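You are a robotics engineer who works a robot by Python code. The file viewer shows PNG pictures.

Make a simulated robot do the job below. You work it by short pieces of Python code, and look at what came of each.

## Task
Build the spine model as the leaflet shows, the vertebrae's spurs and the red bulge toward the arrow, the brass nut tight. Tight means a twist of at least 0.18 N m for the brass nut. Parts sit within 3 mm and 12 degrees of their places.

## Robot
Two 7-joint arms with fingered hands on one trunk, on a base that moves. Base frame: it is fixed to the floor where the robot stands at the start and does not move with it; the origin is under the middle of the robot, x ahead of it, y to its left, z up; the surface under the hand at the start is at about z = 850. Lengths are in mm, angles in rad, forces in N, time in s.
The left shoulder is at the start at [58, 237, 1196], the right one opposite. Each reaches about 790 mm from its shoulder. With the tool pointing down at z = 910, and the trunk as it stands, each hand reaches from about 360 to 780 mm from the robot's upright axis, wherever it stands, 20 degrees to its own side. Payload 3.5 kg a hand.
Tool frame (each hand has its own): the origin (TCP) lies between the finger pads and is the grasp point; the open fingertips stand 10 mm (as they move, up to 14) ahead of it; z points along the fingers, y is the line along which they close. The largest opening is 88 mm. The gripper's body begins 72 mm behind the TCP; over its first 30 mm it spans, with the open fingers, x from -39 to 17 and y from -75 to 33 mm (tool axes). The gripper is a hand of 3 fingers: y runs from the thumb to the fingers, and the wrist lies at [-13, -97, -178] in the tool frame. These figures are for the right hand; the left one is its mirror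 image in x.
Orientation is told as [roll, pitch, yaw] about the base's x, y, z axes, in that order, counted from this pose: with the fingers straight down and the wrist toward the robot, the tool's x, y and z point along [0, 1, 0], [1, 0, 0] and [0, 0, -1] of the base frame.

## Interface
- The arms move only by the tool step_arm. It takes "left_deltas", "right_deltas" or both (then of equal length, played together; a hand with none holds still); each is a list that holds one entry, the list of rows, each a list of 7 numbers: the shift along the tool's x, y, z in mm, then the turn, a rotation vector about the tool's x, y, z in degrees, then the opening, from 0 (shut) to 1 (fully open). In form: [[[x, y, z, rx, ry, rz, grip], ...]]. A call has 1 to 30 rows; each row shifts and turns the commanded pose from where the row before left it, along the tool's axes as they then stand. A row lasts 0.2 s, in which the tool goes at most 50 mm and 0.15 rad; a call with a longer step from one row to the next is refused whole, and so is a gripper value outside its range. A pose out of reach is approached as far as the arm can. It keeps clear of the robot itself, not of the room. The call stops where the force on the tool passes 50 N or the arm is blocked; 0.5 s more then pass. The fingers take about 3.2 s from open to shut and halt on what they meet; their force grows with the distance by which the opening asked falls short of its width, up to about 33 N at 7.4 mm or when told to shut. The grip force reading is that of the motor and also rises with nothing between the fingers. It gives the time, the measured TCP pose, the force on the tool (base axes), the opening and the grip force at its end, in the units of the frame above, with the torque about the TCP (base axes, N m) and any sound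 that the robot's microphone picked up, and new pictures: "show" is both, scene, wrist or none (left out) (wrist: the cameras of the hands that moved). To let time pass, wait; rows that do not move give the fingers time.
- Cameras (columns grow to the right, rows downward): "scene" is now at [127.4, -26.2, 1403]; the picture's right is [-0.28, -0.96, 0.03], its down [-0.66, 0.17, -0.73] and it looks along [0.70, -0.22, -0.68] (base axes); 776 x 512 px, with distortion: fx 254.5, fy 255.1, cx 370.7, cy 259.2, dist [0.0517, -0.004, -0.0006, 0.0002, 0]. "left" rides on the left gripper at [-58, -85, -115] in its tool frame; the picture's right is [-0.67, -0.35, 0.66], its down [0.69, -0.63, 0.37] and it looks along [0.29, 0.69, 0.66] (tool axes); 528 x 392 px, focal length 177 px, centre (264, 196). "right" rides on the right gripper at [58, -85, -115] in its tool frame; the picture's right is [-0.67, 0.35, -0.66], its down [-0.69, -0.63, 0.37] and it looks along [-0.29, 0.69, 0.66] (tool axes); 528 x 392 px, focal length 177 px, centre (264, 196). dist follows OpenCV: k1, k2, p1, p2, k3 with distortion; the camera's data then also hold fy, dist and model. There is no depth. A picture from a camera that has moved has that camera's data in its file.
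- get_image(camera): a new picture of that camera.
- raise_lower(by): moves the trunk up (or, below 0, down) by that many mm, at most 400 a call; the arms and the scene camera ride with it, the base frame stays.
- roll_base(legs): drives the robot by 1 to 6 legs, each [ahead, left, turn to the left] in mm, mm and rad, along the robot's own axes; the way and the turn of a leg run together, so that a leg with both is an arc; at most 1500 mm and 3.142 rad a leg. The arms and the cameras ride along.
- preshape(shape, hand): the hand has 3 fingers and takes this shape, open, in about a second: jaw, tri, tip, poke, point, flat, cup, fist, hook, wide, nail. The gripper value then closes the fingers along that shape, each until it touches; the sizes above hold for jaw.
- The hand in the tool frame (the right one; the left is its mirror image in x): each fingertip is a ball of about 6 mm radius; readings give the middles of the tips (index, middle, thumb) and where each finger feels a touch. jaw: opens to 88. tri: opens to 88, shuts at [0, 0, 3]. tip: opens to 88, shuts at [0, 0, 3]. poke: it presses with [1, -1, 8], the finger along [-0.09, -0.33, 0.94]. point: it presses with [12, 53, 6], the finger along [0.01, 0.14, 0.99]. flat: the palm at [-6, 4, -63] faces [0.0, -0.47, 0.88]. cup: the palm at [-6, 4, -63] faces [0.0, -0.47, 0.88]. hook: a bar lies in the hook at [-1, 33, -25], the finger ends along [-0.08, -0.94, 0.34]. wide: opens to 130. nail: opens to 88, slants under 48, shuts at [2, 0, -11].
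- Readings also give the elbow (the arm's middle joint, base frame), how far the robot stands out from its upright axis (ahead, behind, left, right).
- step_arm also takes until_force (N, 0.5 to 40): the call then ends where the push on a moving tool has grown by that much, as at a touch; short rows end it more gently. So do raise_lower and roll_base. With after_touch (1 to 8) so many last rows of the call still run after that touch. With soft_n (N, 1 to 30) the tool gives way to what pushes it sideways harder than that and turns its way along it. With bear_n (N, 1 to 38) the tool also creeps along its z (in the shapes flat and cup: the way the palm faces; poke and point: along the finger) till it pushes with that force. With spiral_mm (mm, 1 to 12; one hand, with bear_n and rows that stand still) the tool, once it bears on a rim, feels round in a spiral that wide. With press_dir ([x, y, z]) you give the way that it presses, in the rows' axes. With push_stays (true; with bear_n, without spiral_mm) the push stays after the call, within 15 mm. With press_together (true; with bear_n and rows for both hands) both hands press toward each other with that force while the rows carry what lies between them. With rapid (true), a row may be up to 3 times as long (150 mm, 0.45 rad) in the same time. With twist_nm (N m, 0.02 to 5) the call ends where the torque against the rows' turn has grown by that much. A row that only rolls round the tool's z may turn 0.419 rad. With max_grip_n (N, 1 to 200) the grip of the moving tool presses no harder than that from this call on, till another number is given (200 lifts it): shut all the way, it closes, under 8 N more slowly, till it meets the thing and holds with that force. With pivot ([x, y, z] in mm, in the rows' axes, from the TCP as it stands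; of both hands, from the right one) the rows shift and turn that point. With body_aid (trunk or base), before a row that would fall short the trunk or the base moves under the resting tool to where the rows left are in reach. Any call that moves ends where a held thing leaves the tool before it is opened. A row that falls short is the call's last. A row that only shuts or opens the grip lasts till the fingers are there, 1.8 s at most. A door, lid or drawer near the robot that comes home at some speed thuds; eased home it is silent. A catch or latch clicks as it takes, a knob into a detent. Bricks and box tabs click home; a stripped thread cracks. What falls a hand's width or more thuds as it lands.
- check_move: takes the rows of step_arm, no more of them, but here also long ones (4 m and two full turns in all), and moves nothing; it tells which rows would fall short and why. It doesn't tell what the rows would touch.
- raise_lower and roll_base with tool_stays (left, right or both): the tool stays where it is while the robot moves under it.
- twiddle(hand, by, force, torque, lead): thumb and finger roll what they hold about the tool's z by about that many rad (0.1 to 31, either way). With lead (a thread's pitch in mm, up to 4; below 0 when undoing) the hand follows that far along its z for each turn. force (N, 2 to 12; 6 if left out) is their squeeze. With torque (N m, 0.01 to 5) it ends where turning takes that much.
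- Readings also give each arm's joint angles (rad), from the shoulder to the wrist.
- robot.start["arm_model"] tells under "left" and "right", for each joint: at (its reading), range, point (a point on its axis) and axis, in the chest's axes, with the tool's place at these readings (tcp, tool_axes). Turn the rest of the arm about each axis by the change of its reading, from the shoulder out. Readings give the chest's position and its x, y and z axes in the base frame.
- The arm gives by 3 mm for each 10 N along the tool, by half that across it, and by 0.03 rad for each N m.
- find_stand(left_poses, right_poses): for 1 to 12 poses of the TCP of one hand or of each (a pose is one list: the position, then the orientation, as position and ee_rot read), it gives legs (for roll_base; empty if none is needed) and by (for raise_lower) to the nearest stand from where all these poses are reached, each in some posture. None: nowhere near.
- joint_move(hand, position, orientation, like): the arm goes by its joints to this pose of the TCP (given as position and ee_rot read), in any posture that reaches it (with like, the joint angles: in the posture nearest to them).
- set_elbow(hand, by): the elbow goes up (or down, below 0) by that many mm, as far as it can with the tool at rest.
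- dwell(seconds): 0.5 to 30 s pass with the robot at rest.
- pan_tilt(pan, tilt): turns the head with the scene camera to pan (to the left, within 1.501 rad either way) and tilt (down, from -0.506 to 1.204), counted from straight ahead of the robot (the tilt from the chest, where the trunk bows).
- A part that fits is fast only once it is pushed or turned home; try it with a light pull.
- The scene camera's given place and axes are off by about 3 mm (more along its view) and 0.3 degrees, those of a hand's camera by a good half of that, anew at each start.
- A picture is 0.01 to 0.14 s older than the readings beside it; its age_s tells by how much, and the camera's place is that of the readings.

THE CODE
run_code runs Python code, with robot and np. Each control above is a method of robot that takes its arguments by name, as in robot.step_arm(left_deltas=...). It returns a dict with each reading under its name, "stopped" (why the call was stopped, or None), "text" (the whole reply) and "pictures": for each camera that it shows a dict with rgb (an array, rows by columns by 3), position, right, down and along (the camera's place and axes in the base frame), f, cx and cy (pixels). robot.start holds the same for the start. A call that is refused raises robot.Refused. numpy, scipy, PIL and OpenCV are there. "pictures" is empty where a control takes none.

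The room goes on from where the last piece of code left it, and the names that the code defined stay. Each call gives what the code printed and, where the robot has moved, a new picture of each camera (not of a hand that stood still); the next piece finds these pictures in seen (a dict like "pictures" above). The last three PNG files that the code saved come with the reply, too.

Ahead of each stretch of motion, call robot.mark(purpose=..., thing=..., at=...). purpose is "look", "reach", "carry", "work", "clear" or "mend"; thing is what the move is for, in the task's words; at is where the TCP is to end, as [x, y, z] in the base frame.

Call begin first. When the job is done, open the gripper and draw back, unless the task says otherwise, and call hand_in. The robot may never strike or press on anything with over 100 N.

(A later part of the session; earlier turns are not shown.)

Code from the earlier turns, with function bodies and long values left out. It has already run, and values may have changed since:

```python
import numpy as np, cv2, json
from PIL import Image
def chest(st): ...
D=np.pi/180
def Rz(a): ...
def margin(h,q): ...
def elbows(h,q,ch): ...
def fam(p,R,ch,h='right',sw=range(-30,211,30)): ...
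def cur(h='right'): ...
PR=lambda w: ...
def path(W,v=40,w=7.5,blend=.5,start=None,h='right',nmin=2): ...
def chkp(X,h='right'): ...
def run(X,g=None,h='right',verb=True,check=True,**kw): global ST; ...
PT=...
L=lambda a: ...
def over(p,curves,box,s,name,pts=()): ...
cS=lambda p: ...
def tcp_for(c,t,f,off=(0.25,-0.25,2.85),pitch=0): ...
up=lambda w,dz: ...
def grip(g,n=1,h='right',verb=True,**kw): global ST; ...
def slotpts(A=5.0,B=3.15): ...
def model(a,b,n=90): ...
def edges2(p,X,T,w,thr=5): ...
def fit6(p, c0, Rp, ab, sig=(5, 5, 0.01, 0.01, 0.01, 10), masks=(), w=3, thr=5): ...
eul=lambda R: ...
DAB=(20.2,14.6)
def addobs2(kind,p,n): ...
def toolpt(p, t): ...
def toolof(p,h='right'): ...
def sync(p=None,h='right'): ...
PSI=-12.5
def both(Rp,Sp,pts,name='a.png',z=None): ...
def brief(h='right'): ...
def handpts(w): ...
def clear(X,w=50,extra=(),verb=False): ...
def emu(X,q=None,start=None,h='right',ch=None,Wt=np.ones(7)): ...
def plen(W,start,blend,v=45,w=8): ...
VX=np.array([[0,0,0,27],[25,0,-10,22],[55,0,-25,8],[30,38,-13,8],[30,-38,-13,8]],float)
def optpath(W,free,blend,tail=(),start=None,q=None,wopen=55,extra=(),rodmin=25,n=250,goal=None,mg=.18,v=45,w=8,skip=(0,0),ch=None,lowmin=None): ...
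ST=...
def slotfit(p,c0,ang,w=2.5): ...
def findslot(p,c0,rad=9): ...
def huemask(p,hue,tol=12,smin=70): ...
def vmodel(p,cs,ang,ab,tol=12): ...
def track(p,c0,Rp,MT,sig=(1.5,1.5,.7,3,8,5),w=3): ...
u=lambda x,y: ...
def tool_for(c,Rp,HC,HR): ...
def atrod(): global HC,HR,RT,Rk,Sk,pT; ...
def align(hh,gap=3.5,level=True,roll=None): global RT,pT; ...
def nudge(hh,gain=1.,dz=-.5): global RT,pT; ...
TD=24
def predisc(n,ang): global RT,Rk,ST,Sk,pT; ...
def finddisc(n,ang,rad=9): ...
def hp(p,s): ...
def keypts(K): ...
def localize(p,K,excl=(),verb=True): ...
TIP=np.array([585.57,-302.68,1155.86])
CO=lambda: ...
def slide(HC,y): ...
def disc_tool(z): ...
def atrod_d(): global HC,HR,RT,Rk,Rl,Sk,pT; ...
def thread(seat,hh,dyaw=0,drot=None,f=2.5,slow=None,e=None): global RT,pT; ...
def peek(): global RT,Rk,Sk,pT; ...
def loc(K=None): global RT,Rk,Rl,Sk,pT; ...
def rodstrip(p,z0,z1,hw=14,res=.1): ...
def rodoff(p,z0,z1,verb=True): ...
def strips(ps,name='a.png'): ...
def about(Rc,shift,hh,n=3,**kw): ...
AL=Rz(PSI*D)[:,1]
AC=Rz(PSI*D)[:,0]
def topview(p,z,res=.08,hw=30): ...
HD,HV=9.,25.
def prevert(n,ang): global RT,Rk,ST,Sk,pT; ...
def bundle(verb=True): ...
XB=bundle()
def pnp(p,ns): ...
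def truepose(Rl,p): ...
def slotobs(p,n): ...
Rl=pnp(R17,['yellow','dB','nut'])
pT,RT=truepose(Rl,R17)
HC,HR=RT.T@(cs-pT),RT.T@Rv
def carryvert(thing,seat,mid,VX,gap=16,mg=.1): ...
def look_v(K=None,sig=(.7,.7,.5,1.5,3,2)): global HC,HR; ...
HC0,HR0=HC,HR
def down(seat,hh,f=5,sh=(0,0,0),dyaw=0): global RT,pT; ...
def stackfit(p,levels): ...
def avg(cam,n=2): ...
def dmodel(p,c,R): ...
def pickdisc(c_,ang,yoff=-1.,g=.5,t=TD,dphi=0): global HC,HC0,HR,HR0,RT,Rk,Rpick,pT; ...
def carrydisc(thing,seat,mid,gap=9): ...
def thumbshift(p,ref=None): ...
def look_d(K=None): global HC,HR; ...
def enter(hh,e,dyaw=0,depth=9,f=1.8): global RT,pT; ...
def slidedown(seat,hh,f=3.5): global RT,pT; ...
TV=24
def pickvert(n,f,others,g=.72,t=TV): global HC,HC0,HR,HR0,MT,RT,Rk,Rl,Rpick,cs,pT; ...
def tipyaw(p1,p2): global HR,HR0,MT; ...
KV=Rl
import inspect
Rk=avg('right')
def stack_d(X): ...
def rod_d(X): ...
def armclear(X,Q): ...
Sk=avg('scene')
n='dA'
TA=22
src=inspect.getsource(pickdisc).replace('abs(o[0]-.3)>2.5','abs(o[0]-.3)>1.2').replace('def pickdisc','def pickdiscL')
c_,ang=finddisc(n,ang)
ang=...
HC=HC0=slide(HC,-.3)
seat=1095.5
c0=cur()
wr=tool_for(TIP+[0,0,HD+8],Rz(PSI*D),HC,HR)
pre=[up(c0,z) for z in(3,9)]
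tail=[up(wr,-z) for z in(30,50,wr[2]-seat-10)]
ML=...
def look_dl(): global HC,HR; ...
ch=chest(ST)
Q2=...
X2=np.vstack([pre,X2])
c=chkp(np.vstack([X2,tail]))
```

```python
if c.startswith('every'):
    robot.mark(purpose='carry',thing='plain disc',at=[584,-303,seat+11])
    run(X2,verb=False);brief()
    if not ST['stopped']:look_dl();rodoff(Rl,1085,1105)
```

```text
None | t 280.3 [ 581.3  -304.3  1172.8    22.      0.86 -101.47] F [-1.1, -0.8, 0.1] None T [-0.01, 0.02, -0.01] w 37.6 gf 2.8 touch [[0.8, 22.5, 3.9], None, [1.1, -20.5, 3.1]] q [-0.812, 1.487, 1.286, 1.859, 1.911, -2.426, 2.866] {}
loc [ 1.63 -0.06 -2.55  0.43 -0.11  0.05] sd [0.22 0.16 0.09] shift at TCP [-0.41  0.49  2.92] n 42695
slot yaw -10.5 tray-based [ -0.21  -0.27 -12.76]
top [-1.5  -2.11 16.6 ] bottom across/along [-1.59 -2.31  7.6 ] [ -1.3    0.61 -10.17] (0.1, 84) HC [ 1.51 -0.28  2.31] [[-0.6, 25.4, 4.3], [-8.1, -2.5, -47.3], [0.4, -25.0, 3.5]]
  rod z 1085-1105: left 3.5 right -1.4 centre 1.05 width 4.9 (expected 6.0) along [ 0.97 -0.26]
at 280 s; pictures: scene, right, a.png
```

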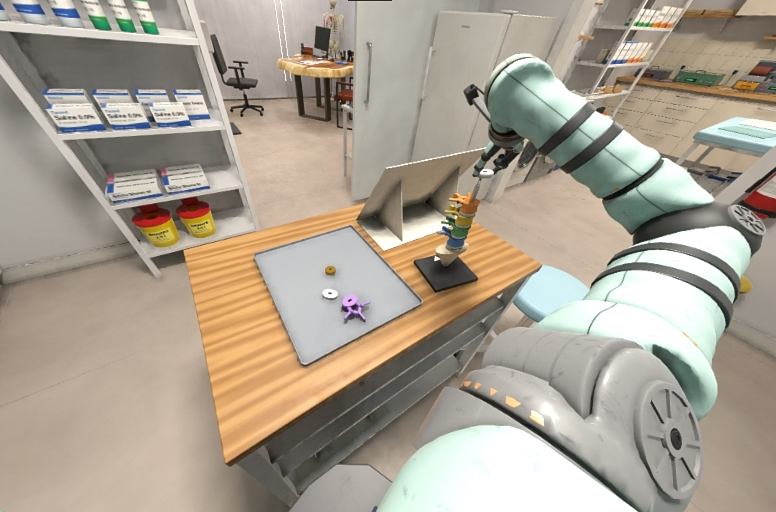

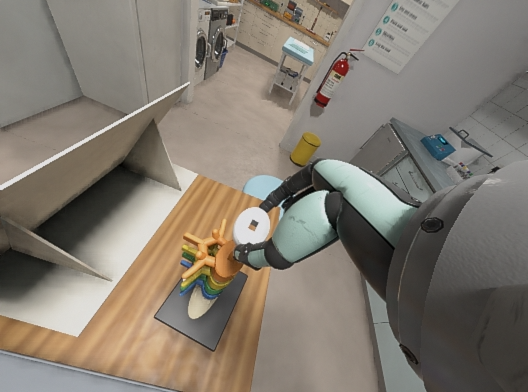

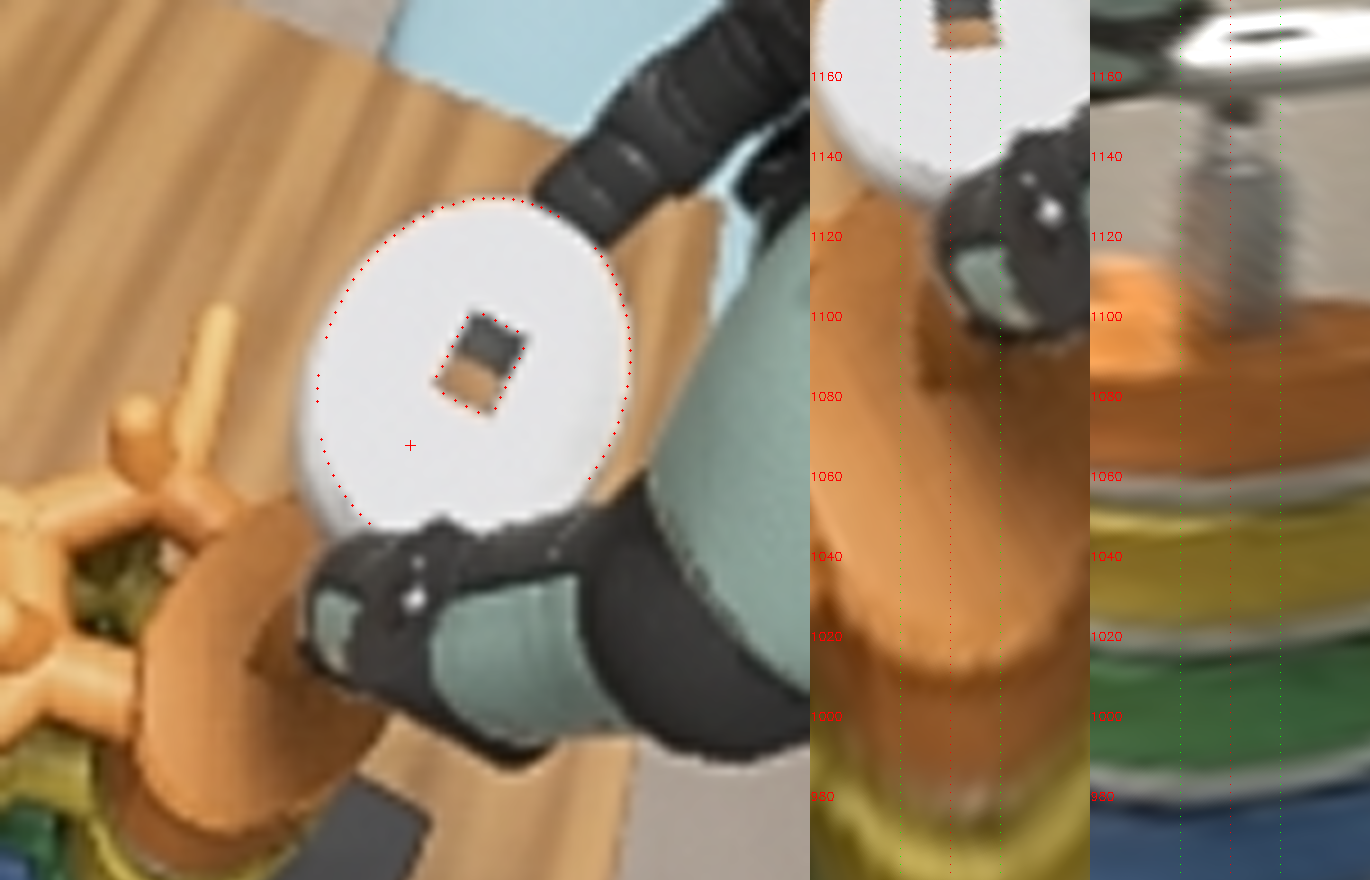

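```python
if enter(HD,-1.65*AC-2.4*AL,dyaw=-1.5):slidedown(seat,HD);peek()
else:look_dl()
```

```text
None | t 283.0 [ 584.   -301.4  1154.6    21.72    0.8  -102.96] F [-0.2, 0.7, 0.9] None T [-0.01, -0.02, -0.04] w 38.7 gf 2.8 touch [[1.7, 22.2, 4.2], None, [2.2, -21.2, 3.3]] q [-0.826, 1.487, 1.236, 1.88, 1.881, -2.386, 2.906] {}
stopped in row 18 (right hand): the force on the tool changed by as much as was asked; the commanded pose now lies on the row's line, as far along as the tool got | t 287.2 [ 584.3  -301.6  1106.7    21.66    0.74 -102.96] F [-0.9, -1.2, 2.0] None T [-0.03, 0.01, 0.02] w 37.6 gf 5.4 touch [[1.2, 22.2, 4.7], None, [0.2, -21.2, 3.6]] q [-0.799, 1.433, 1.086, 1.936, 1.731, -2.243, 2.883] {}
rows 19 bottom [   0.8     0.73 1096.12] seat 1095.5
at 287 s; pictures: scene, right, a.png
```

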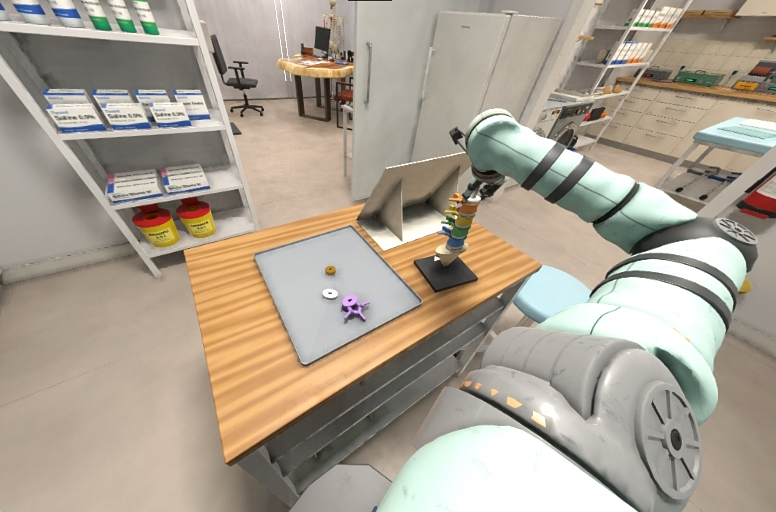

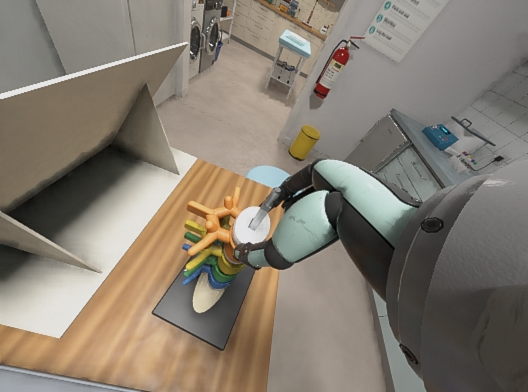

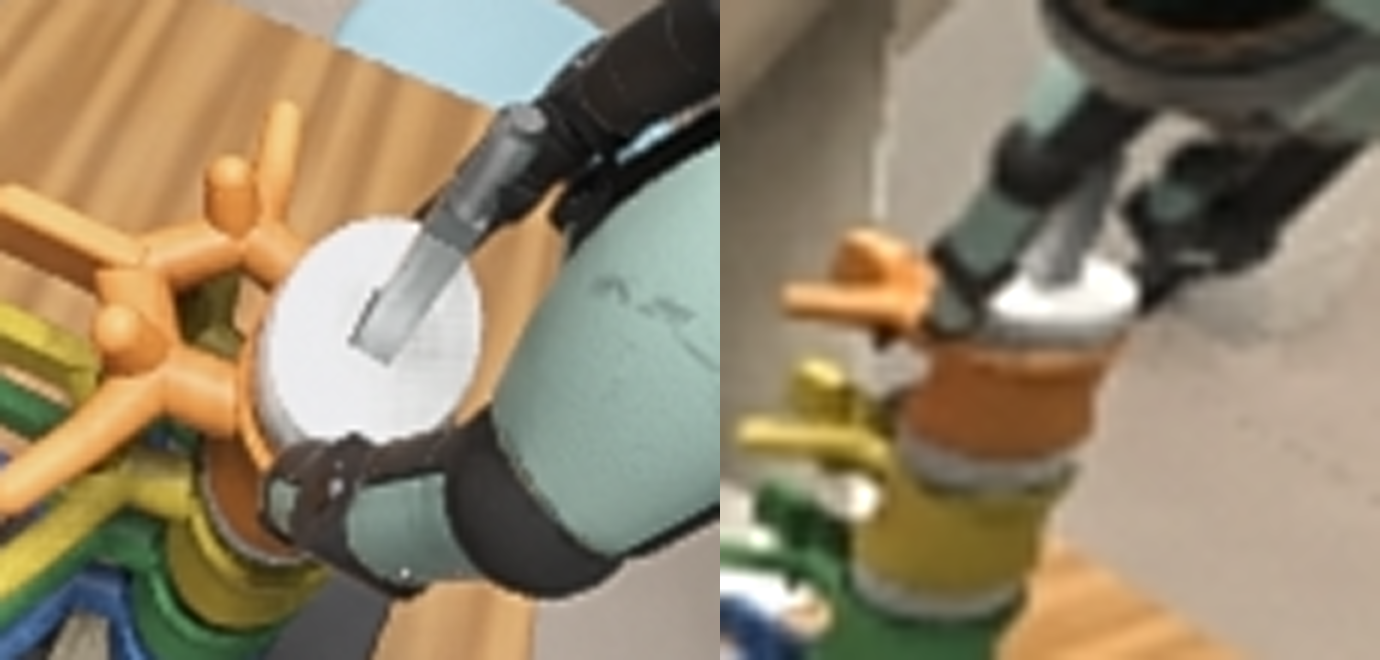

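```python
Rseat=Rk;c0=cur();n='purple';STOP=1105.;f_=98
w=tcp_for([*XB[n][:2],867],TV,f_,(-1.5,-2.5,3));print(w,PT[n])
W,X,Q=optpath([c0+[-60,30,45,-2,1,16],[560,-20,1040,24,0,25],w+[-1,0,42,0,0,-3]],{0:[5,5,5,1,1,3],1:[20,20,20,1,1,6]},.5,tail=[w],skip=(3,0),lowmin=940,n=120,rodmin=26,wopen=56,mg=.1)
print(Q);clear(X,56);armclear(X,Q);print(chkp(np.vstack([X,w])))
```

```text
[621.31  17.35 870.35  24.     0.    98.  ] [624, 18, 879, 185, 22, 15.3]
cost 26.7 rows 27 minmargin 0.16 err 0.003
[[ 523. -265. 1141.   22.   -0.  -86.]
 [ 565.  -70. 1030.   24.   -4.   18.]
 [ 620.   17.  912.   24.    0.   95.]]
[[-0.8   1.39  1.13  1.98  1.75 -2.27  2.84]
 [-0.81  1.32  1.22  2.08  1.78 -2.3   2.76]
 [-0.78  1.23  1.27  2.17  1.8  -2.3   2.62]
 [-0.71  1.16  1.28  2.23  1.78 -2.27  2.46]
 [-0.65  1.1   1.27  2.27  1.78 -2.23  2.3 ]
 [-0.58  1.04  1.26  2.3   1.78 -2.19  2.14]
 [-0.52  0.98  1.25  2.32  1.79 -2.15  1.98]
 [-0.46  0.93  1.23  2.34  1.81 -2.12  1.83]
 [-0.41  0.89  1.21  2.34  1.84 -2.09  1.68]
 [-0.36  0.85  1.18  2.33  1.88 -2.07  1.54]
 [-0.31  0.82  1.15  2.31  1.92 -2.06  1.41]
 [-0.27  0.79  1.12  2.29  1.97 -2.06  1.28]
 [-0.23  0.78  1.08  2.26  2.02 -2.06  1.17]
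 [-0.2   0.76  1.03  2.22  2.08 -2.06  1.05]
 [-0.16  0.76  0.98  2.18  2.13 -2.08  0.95]
 [-0.12  0.76  0.92  2.13  2.19 -2.1   0.85]
 [-0.08  0.77  0.85  2.08  2.25 -2.13  0.76]
 [-0.04  0.78  0.78  2.02  2.3  -2.16  0.67]
 [ 0.    0.79  0.71  1.96  2.36 -2.2   0.59]
 [ 0.05  0.81  0.62  1.89  2.41 -2.25  0.51]
 [ 0.11  0.82  0.53  1.82  2.46 -2.3   0.44]
 [ 0.17  0.84  0.44  1.75  2.52 -2.36  0.37]
 [ 0.23  0.85  0.34  1.67  2.57 -2.42  0.3 ]
 [ 0.3   0.85  0.24  1.6   2.61 -2.48  0.24]
 [ 0.37  0.86  0.14  1.53  2.66 -2.55  0.18]
 [ 0.42  0.85  0.07  1.48  2.69 -2.6   0.14]
 [ 0.44  0.85  0.03  1.45  2.71 -2.63  0.12]
 [ 0.44  0.76  0.04  1.36  2.63 -2.7   0.03]]
card 94 rod [8, 10, 19, 25, 26, 30, 37, 42, 50, 62, 74, 86, 98, 107, 99, 86, 74, 67, 60, 54, 52, 55, 66, 84, 108, 131, 146] low [1094, 1101, 1110, 1112, 1107, 1101, 1094, 1087, 1079, 1071, 1062, 1053, 1044, 1034, 1025, 1015, 1004, 994, 983, 972, 960, 948, 936, 923, 911, 903, 899]
forearm axis to rod [174, 197, 219, 230, 236, 239, 239, 237, 232, 225, 215, 204, 191, 178, 163, 150, 138, 131, 124, 118, 117, 125, 138, 152, 166, 175, 178] to card [326, 355, 383, 397, 406, 411, 414, 413, 410, 405, 396, 385, 372, 356, 338, 318, 296, 273, 249, 225, 202, 181, 165, 155, 154, 158, 161] elbow end [ 432.71 -125.44 1013.76] wrist [ 712.72  -71.93 1069.67]
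every row is in reach
at 287 s; pictures: scene
```

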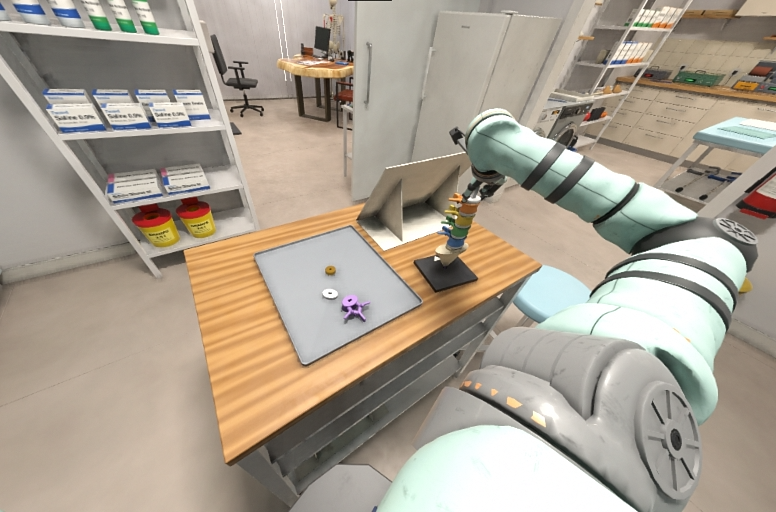

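```python
W=np.array([[520,-268,1143,22,0,-86],[565,-52,1035,24,-2,18],w+[-1,0,42,0,0,-3]])
robot.mark(purpose='clear',thing='plain disc',at=L(W[0][:3]))
grip(.64,verb=False);brief();print(ST['right_fingertips'])
robot.mark(purpose='reach',thing='purple vertebra',at=L(w[:3]))
X=path(W,v=45,w=8,blend=.5)
run(X,g=np.interp(np.arange(len(X)),[3,14],[.64,1]),verb=False);brief()
if not ST['stopped']:prevert(n,185.3);Rhov=Rk
```

```text
None | t 288.5 [ 584.3  -300.6  1106.1    21.72    0.8  -102.9 ] F [-0.4, 0.1, 0.0] [-0.08, 0.07, 0.78] T [0.02, 0.02, 0.04] w 56.2 gf 0.0 touch None q [-0.799, 1.433, 1.086, 1.937, 1.731, -2.241, 2.883] {}
[[0.2, 35.0, 2.9], [-7.2, -3.1, -40.2], [0.5, -35.3, 3.5]]
None | t 294.3 [621.4   17.1  913.    24.29  -0.11  95.05] F [-0.9, -0.6, 0.3] None T [-0.01, 0.02, 0.04] w 80.5 gf 0.0 touch None q [0.445, 0.96, -0.094, 1.447, 2.639, -2.389, -0.086] {}
at 296 s; pictures: scene, right, a.png, b.png
```

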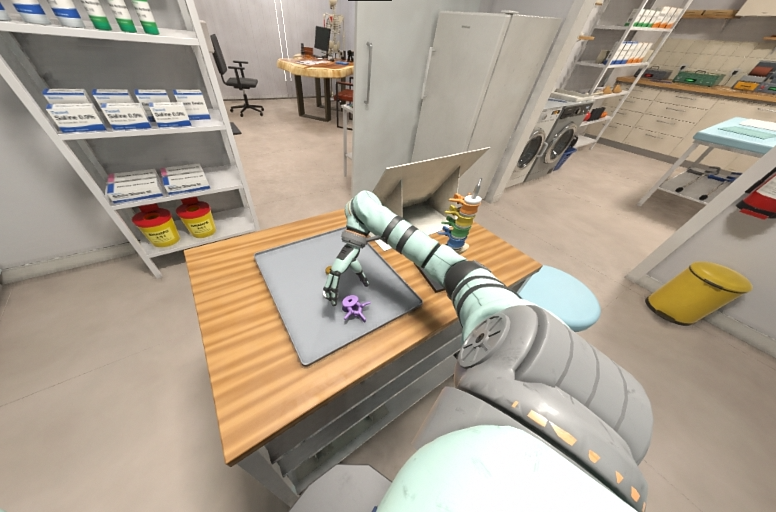

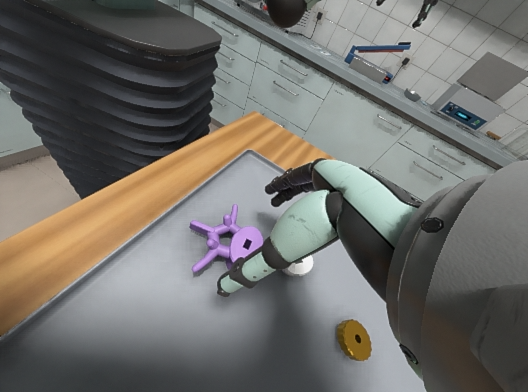

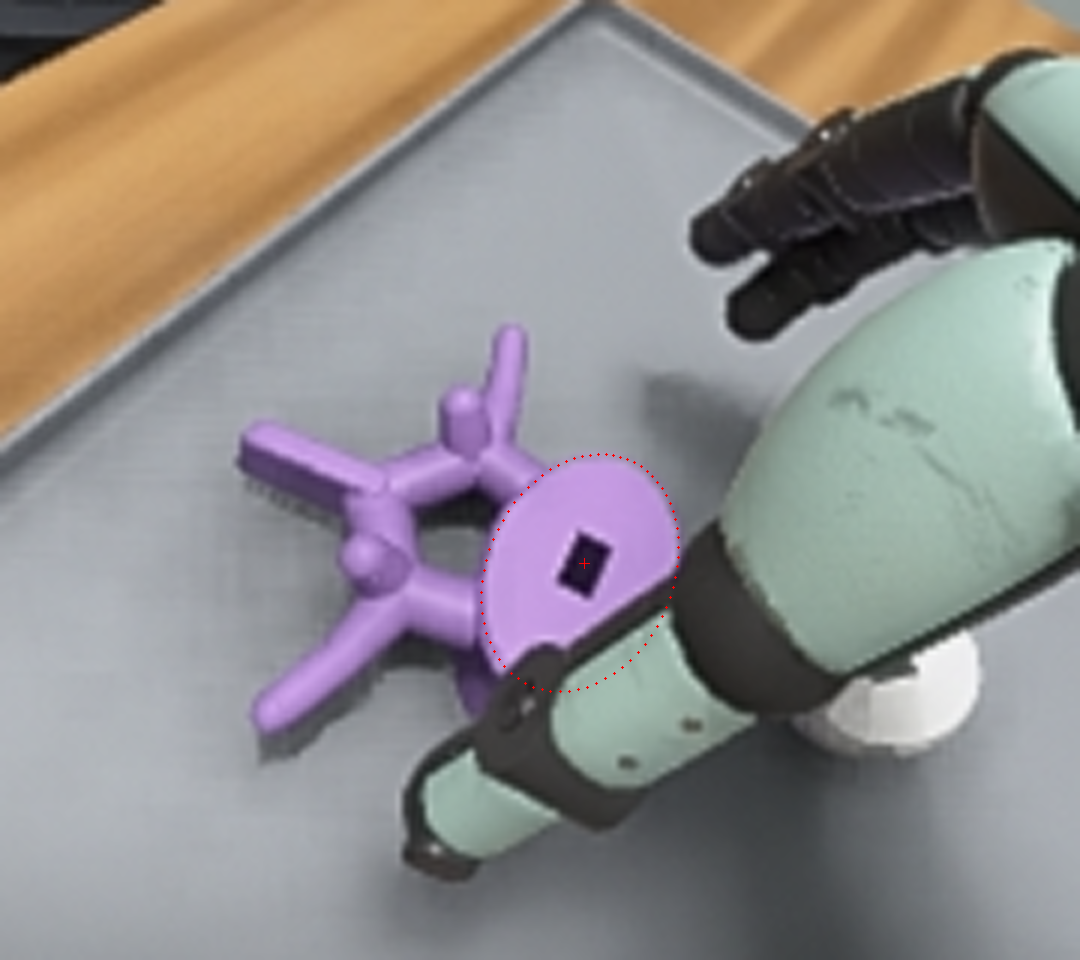

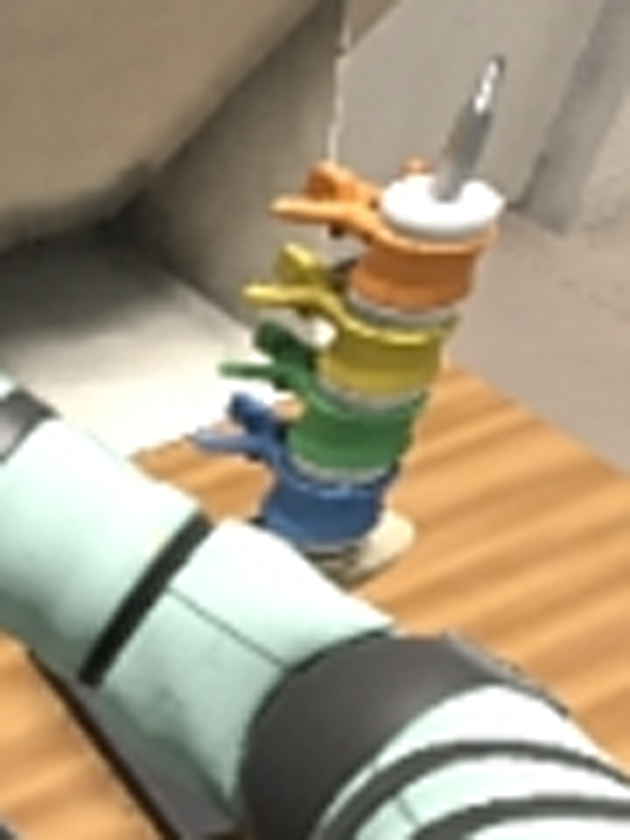

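```python
pickvert(n,98,[],g=.67)
```

```text
[621.87  14.72 878.82] 187.14889028663643
None | t 297.3 [621.3   16.5  870.9   23.49  -0.11  98.15] F [-0.6, -0.2, 0.6] None T [-0.02, -0.05, -0.01] w 58.4 gf 0.1 touch None q [0.443, 0.873, -0.103, 1.363, 2.539, -2.414, -0.201] {}
None | t 299.2 [621.3   16.6  871.1   23.49  -0.11  98.03] F [-0.3, 0.4, -0.4] [0.1, -0.05, -0.07] T [-0.03, -0.05, 0.0] w 36.4 gf 7.0 touch [[5.5, 20.3, 3.4], [-7.9, 20.6, 4.2], [-1.2, -22.3, 2.1]] q [0.443, 0.873, -0.103, 1.365, 2.538, -2.412, -0.199] {}
[[6.2, 24.1, 2.5], [-9.1, 23.7, 2.6], [0.2, -25.6, 3.1]]
[623.3   17.1  878.82] 188.64840254076705
HC [ 2.97 -0.72 -7.96] 174
at 299 s; pictures: scene, right, a.png
```

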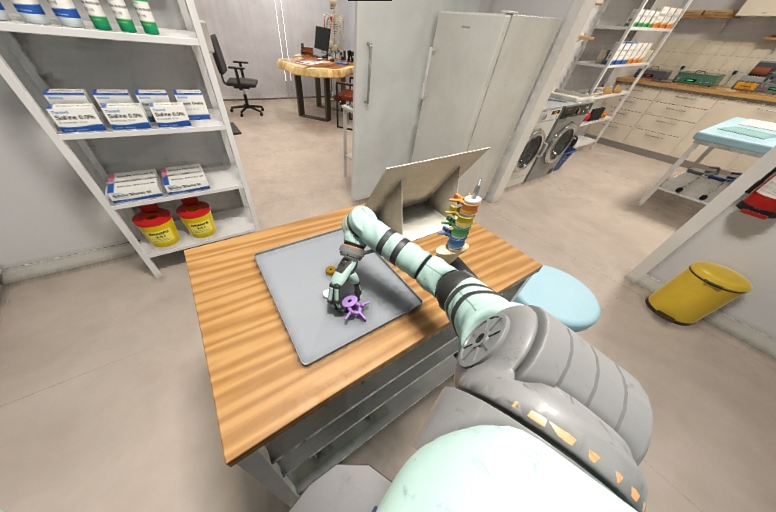

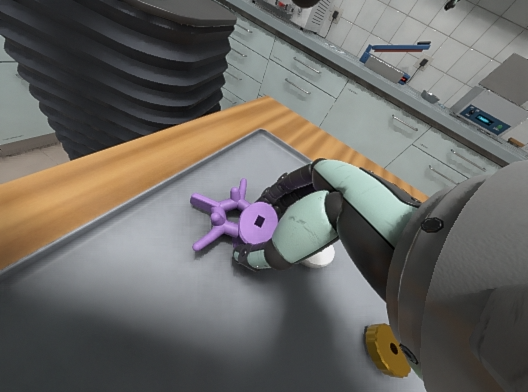

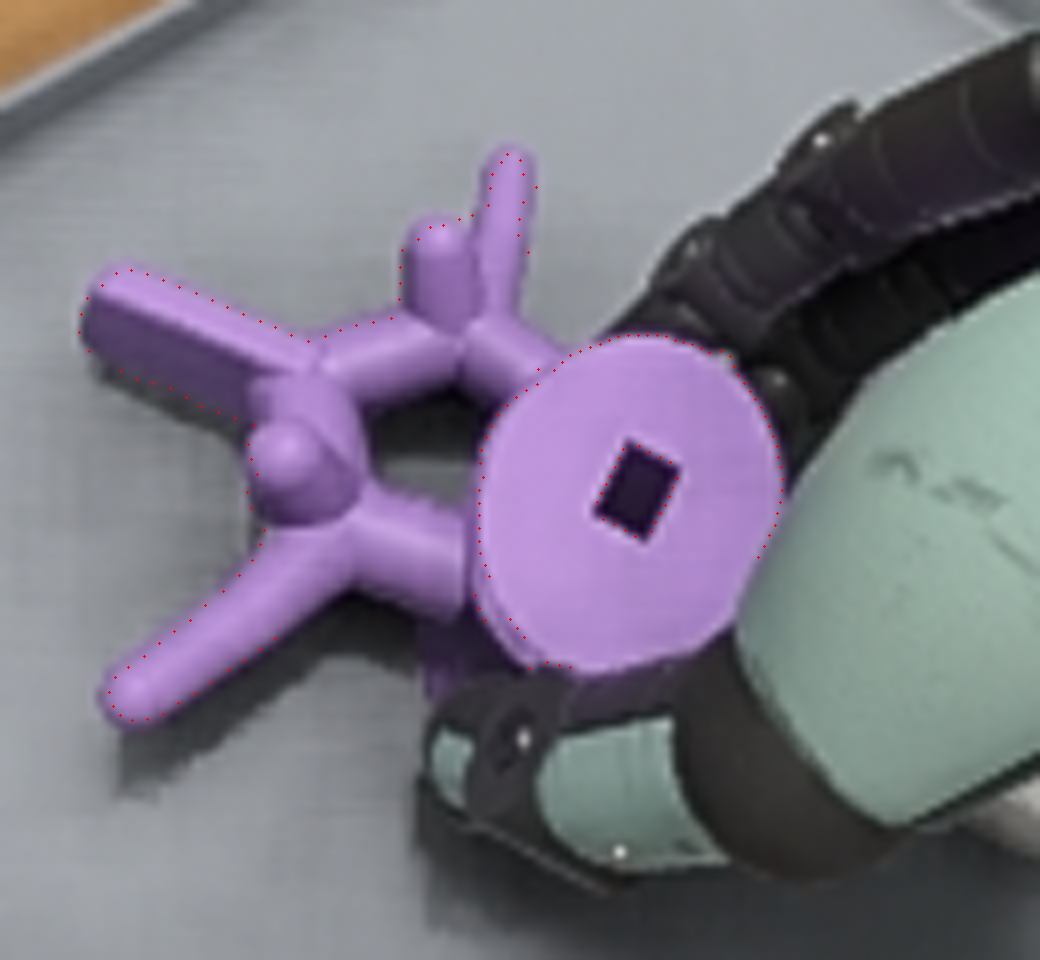

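```python
tipyaw((511,166),(134,694))
seat=1104.5;c0=cur();wr=tool_for(TIP+[0,0,HV+13],Rz(PSI*D),HC,HR);print(wr)
tail=[up(wr,-z) for z in(30,50,wr[2]-seat-15)]
W2=np.array([c0+[-2,-2,70,0,0,-6],[562,-70,1115,22,-1,10],wr+[6,8,42,0,0,2],wr])
X2=path(W2,v=38,w=8,blend=.5);Q2,E=emu(np.vstack([X2,tail]));print(len(X2),margin('right',Q2).min(),E.max(),Q2[len(X2)-1]);clear(X2,45,VX);armclear(X2,Q2);c=chkp(np.vstack([X2,tail]));print(c)
if c.startswith('every') and Q2[-1,4]>1.3 and len(X2)<=30:
    robot.mark(purpose='carry',thing='purple vertebra',at=[586,-304,seat+16])
    run(X2,verb=False);brief()
    if not ST['stopped']:look_v(KV);rodoff(Rl,1090,1105)
```

```text
188.9116002009991 -170.8939120293229 -171.35159745923295 0.22657141062572791
[ 585.87 -303.47 1185.37   23.64    0.08 -103.34]
29 0.020000000000000018 0.0022114230440927417 [-1.13  1.54  1.49  1.84  1.88 -2.26  2.86]
card 92 rod [157, 151, 129, 107, 90, 80, 78, 80, 83, 84, 91, 101, 113, 122, 126, 120, 109, 97, 84, 72, 59, 50, 40, 32, 29, 24, 20, 4, -8] low [847, 864, 891, 919, 940, 959, 977, 994, 1011, 1026, 1041, 1054, 1067, 1079, 1090, 1101, 1111, 1120, 1129, 1138, 1146, 1154, 1161, 1168, 1174, 1180, 1184, 1170, 1158]
forearm axis to rod [173, 173, 159, 147, 139, 135, 139, 143, 145, 151, 161, 173, 186, 199, 212, 223, 233, 241, 248, 252, 255, 257, 257, 256, 254, 251, 244, 230, 221] to card [171, 162, 152, 154, 166, 184, 206, 231, 256, 280, 303, 324, 343, 360, 375, 387, 396, 403, 408, 410, 411, 409, 405, 401, 394, 386, 375, 362, 355] elbow end [ 254.82 -243.25 1262.15] wrist [ 527.17 -190.1  1343.37]
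every row is in reach
None | t 305.5 [ 584.4  -304.6  1184.6    23.55    0.46 -103.42] F [-0.6, 0.6, -0.4] None T [0.01, 0.0, 0.0] w 36.4 gf 6.5 touch [[4.3, 19.9, 3.5], [-7.5, 19.9, 3.6], [-1.1, -22.1, 2.0]] q [-0.934, 1.524, 1.379, 1.847, 1.909, -2.384, 2.899] {}
loc [ 1.3  -0.66 -3.08  0.25 -0.02  0.04] sd [0.23 0.15 0.09] shift at TCP [-0.27  0.85  3.37] n 43370
top [-1.63 -0.52 39.64] bottom [-1.18 -0.65 14.64] across/along [-1.01 -0.89 14.64] [ -0.06  -1.07 -12.53] (array([ 0. ,  0.2,  0.1, -0.2, -0.9, -0.2]), 0.12, 171) [[5.1, 21.9, 2.9], [-9.1, 23.7, 2.6], [-0.3, -27.0, 2.1]]
untracked [-1.18 -1.07 14.58] [  0.16  -0.14 -12.37]
  rod z 1090-1105: left 3.9 right -3.6 centre 0.15 width 7.5 (expected 6.2) along [ 0.96 -0.28]
at 305 s; pictures: scene, right, a.png
```

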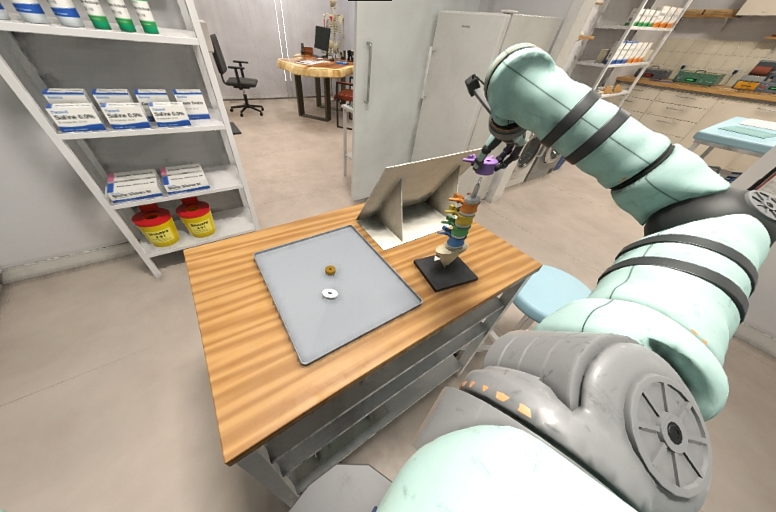

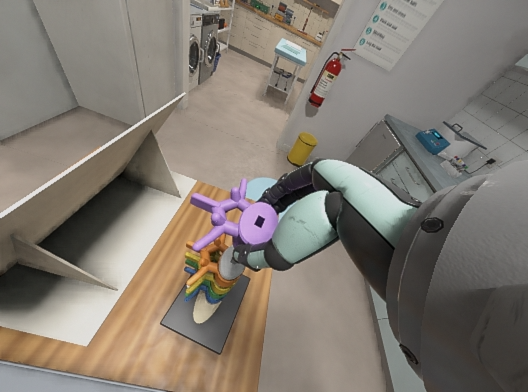

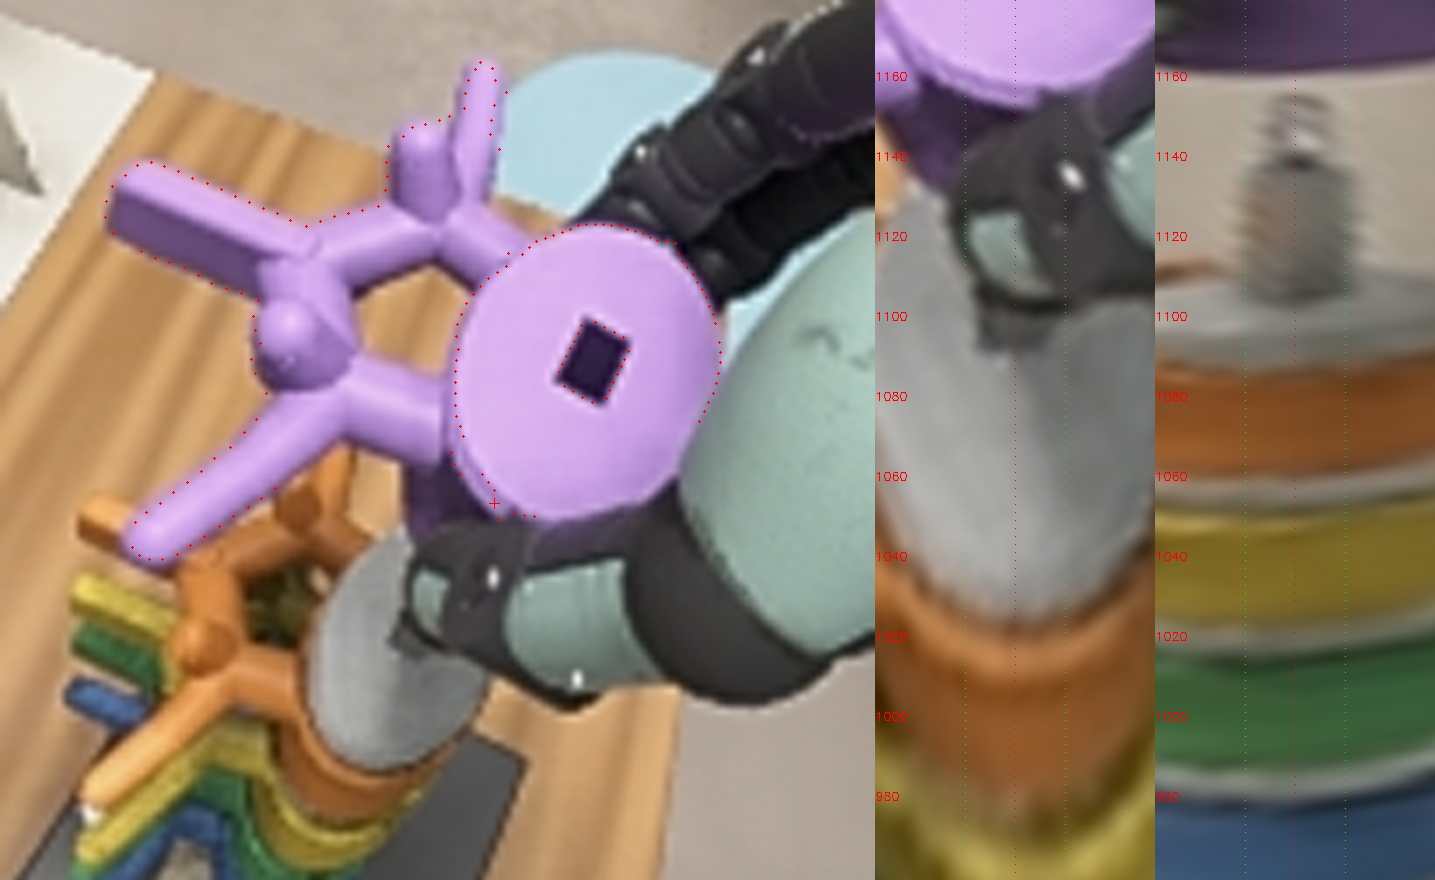

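```python
if enter(HV,-1.15*AC-.9*AL,dyaw=0,f=2.5):slidedown(seat,HV,f=5);peek()
else:look_v(KV)
```

```text
None | t 308.3 [ 585.7  -303.4  1161.1    23.43    0.4  -103.25] F [-0.4, -0.5, 0.2] None T [0.0, -0.01, 0.01] w 36.7 gf 6.7 touch [[4.5, 20.4, 3.5], [-8.6, 20.0, 3.7], [-0.4, -21.7, 2.0]] q [-0.922, 1.497, 1.304, 1.883, 1.841, -2.307, 2.89] {}
stopped in row 16 (right hand): the force on the tool changed by as much as was asked; the commanded pose now lies on the row's line, as far along as the tool got | t 312.0 [ 585.7  -303.8  1122.6    23.61    0.23 -103.3 ] F [-0.5, -0.2, 2.4] None T [0.01, -0.05, 0.01] w 35.9 gf 10.4 touch [[4.5, 19.6, 2.7], [-8.1, 20.3, 4.9], [-0.8, -20.7, 1.7]] q [-0.906, 1.464, 1.182, 1.927, 1.728, -2.187, 2.88] {}
rows 17 bottom [   0.03   -0.14 1106.15] seat 1104.5
at 312 s; pictures: scene, right, a.png
```

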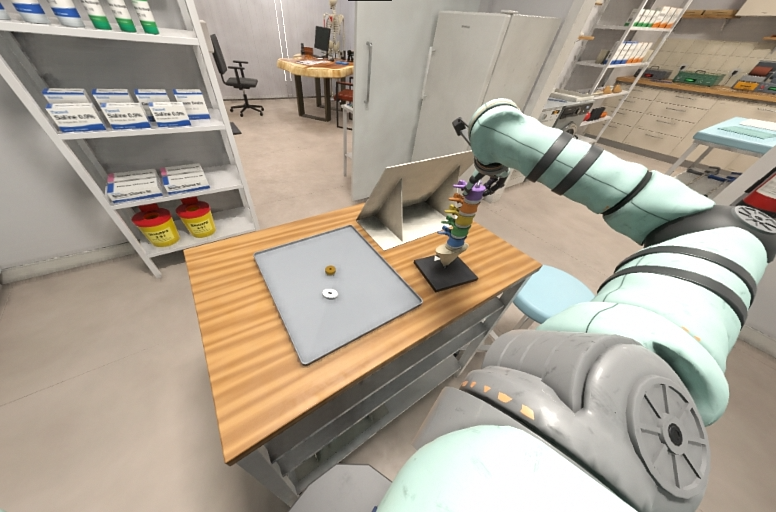

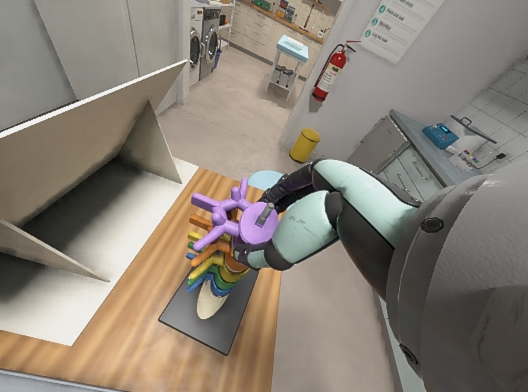

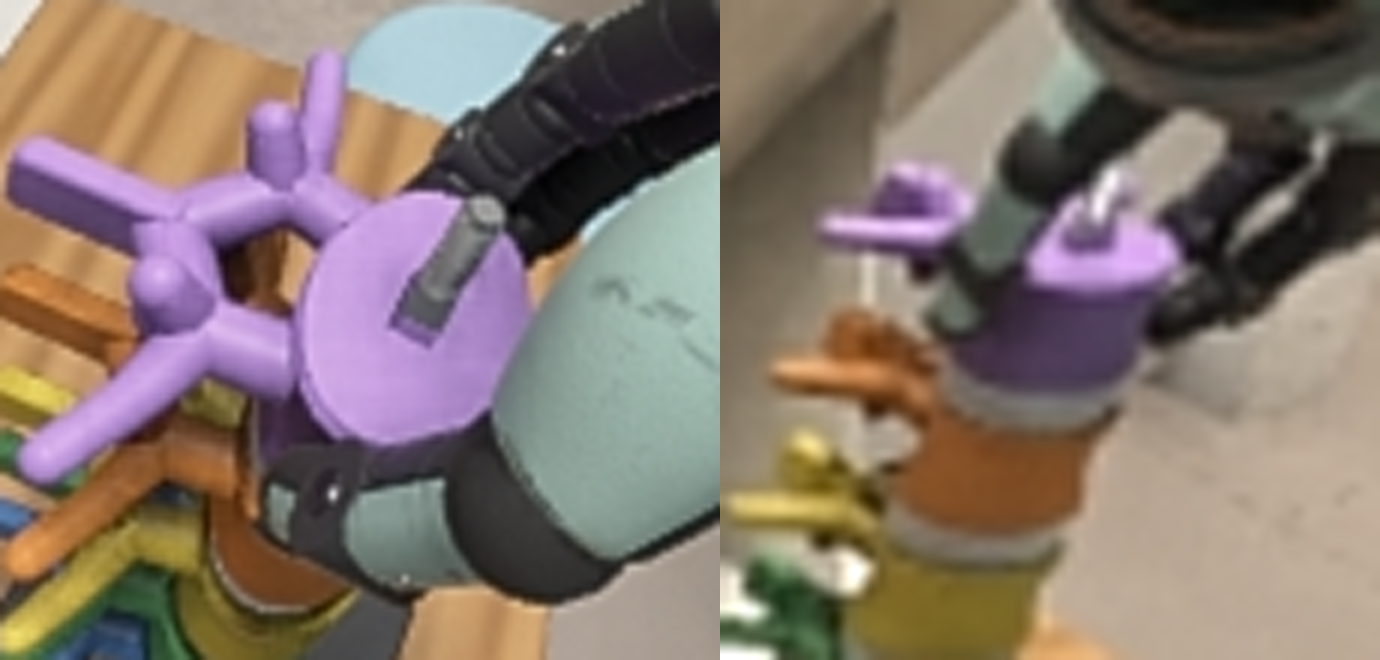

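```python
Rpur=Rk;c0=cur();n='dB';ang=-46.5;STOP=1130.
wd=tcp_for([*XB[n][:2],860.5],TD,ang,(.3,-1,3.5),1.2);print(wd)
W,X,Q=optpath([c0+[-62,24,42,-1,2,12],[600,-60,1030,23,0,-58],up(wd,27)],{0:[5,5,5,1,1,2],1:[15,15,15,1,1,3]},.5,tail=[wd],skip=(3,0),lowmin=930,n=120,rodmin=26,wopen=62,mg=.12)
print(Q[[5,8,-1]]);clear(X,62);armclear(X,Q);c=chkp(np.vstack([X,wd]));print(c)
```

```text
[679.65  39.46 863.55  24.     1.2  -46.5 ]
cost 169.0 rows 15 minmargin 0.02 err 0.185
[[ 526. -280. 1180.   19.    3.  -95.]
 [ 709.    8. 1068.   23.    4.  -46.]
 [ 680.   39.  891.   24.    1.  -46.]]
[[-0.82  1.57  1.19  2.2   1.88 -2.08  2.71]
 [-0.79  1.88  0.9   2.18  1.6  -1.56  2.6 ]
 [-1.13  2.51  0.58  1.99  0.99 -0.86  2.98]]
card 141 rod [9, 13, 21, 21, 36, 51, 74, 103, 138, 174, 207, 229, 239, 240, 241] low [1111, 1123, 1139, 1137, 1125, 1112, 1098, 1081, 1061, 1034, 1000, 960, 918, 890, 876]
forearm axis to rod [185, 211, 238, 246, 249, 249, 249, 248, 249, 251, 254, 254, 253, 257, 260] to card [333, 364, 383, 377, 367, 356, 346, 336, 328, 322, 321, 325, 332, 336, 337] elbow end [ 465.97 -115.42 1307.23] wrist [ 554.03   49.41 1049.87]
every row is in reach
at 312 s; pictures: scene
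```

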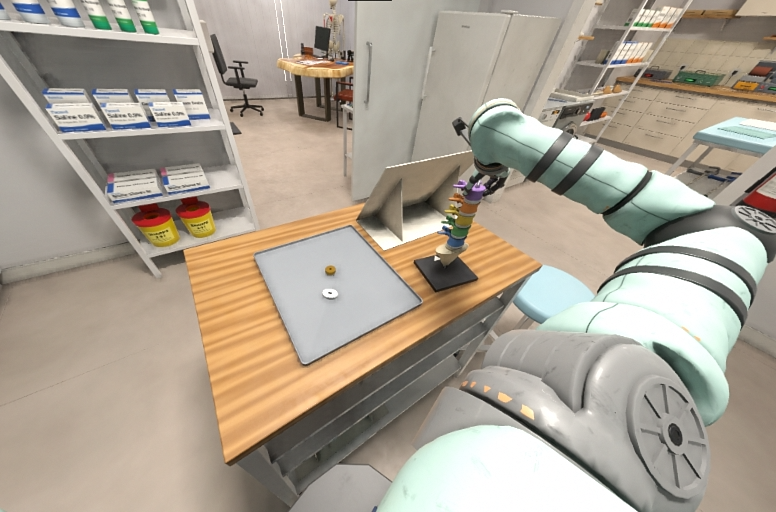

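```python
W,X,Q=optpath([c0+[-78,30,12,-2,2,14],[570,-130,990,23,0,-58],up(wd,27)],{0:[4,4,4,1,1,2],1:[12,12,12,1,1,3]},.5,tail=[wd],skip=(3,0),lowmin=915,n=100,rodmin=26,wopen=62,mg=.12,goal=lambda Q,k:50*max(0,Q[3:,1].max()-1.25))
print(Q);clear(X,62);armclear(X,Q);c=chkp(np.vstack([X,wd]));print(c)
```

```text
cost 14.3 rows 13 minmargin 0.14 err 0.003
[[ 510. -258. 1113.   22.    1.  -91.]
 [ 595. -144. 1005.   24.    3.  -58.]
 [ 680.   39.  891.   24.    1.  -46.]]
[[-0.91  1.41  1.21  1.99  1.74 -2.2   2.86]
 [-0.93  1.31  1.26  2.12  1.76 -2.23  2.82]
 [-0.89  1.2   1.26  2.27  1.74 -2.19  2.71]
 [-0.82  1.15  1.16  2.34  1.65 -2.11  2.59]
 [-0.72  1.13  1.02  2.37  1.54 -2.    2.47]
 [-0.64  1.13  0.86  2.38  1.43 -1.89  2.38]
 [-0.55  1.16  0.69  2.38  1.32 -1.81  2.36]
 [-0.44  1.2   0.49  2.37  1.22 -1.75  2.38]
 [-0.29  1.23  0.26  2.35  1.12 -1.73  2.44]
 [-0.1   1.21  0.02  2.32  1.04 -1.76  2.49]
 [ 0.06  1.12 -0.17  2.27  0.96 -1.81  2.5 ]
 [ 0.15  1.05 -0.26  2.22  0.9  -1.82  2.49]
 [ 0.18  1.02 -0.31  2.19  0.87 -1.82  2.48]
 [ 0.16  0.99 -0.35  2.14  0.77 -1.74  2.46]]
card 193 rod [6, 7, 17, 26, 25, 40, 61, 83, 111, 141, 177, 212, 233] low [1106, 1104, 1089, 1066, 1041, 1014, 989, 965, 942, 920, 898, 884, 876]
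forearm axis to rod [181, 202, 224, 228, 223, 217, 220, 225, 229, 229, 228, 229, 227] to card [332, 360, 384, 383, 371, 355, 342, 334, 331, 334, 343, 351, 355] elbow end [ 373.04 -174.04 1024.48] wrist [ 554.03   49.41 1049.87]
every row is in reach
at 312 s; pictures: scene
```

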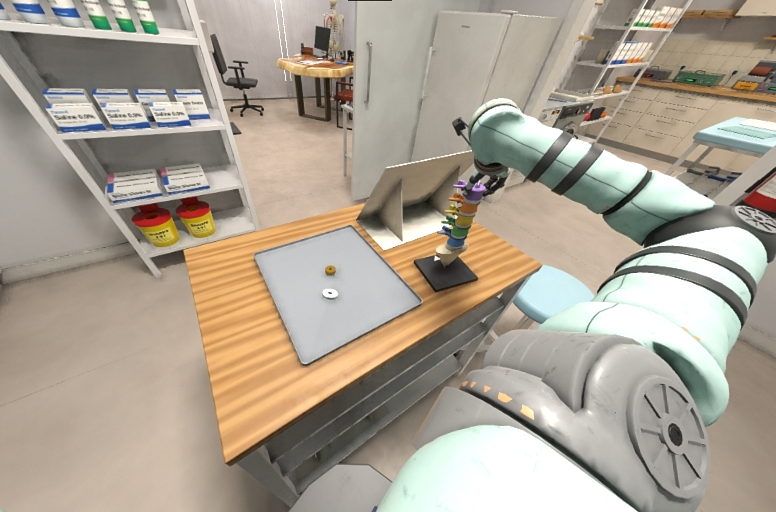

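```python
W=np.array([[504,-272,1118,22,1,-91],[582,-135,1000,24,2,-58],up(wd,27)])
X=path(W,v=43,w=8,blend=.5);Q,E=emu(np.vstack([X,wd]));print(margin('right',Q).min(),E.max(),Q[-1]);clear(X,62);c=chkp(np.vstack([X,wd]));print(c)
if c.startswith('every') and E.max()<.01:
    robot.mark(purpose='clear',thing='purple vertebra',at=L(W[0][:3]))
    grip(.7,verb=False);brief();print(ST['right_fingertips'])
    robot.mark(purpose='reach',thing='plain disc',at=L(wd[:3]))
    X=path(W,v=43,w=8,blend=.5)
    run(X,g=np.interp(np.arange(len(X)),[4,10],[.7,1]),verb=False);brief()
    if not ST['stopped']:predisc(n,ang);Rhov2=Rk
```

```text
0.09098686453744254 0.0031458332131399733 [ 0.15  0.97 -0.33  2.14  0.77 -1.74  2.44]
card 201 rod [8, 11, 22, 30, 28, 36, 56, 79, 96, 121, 149, 183, 214, 234] low [1107, 1106, 1095, 1072, 1047, 1023, 999, 977, 956, 936, 916, 896, 883, 876]
every row is in reach
None | t 313.3 [ 587.1  -303.5  1122.4    23.55    0.4  -103.19] F [-0.5, -0.2, 0.0] [-0.2, 0.04, 0.79] T [0.01, 0.01, -0.02] w 62.3 gf 0.1 touch None q [-0.906, 1.463, 1.18, 1.929, 1.728, -2.185, 2.88] {}
[[4.8, 37.3, 3.9], [-9.3, 36.1, 2.7], [-0.3, -38.5, 2.7]]
None | t 317.3 [679.5   37.2  889.1   24.18   0.92 -46.52] F [-0.1, 0.2, -0.2] None T [0.01, -0.01, 0.0] w 87.7 gf 0.0 touch None q [0.147, 0.937, -0.241, 2.187, 0.829, -1.834, 2.407] {}
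scene (array([679.69,  41.47, 862.62, -46.92,  20.2 ,  14.6 ]), np.float64(0.1714494766487199))
at 318 s; pictures: scene, right, a.png, b.png
```

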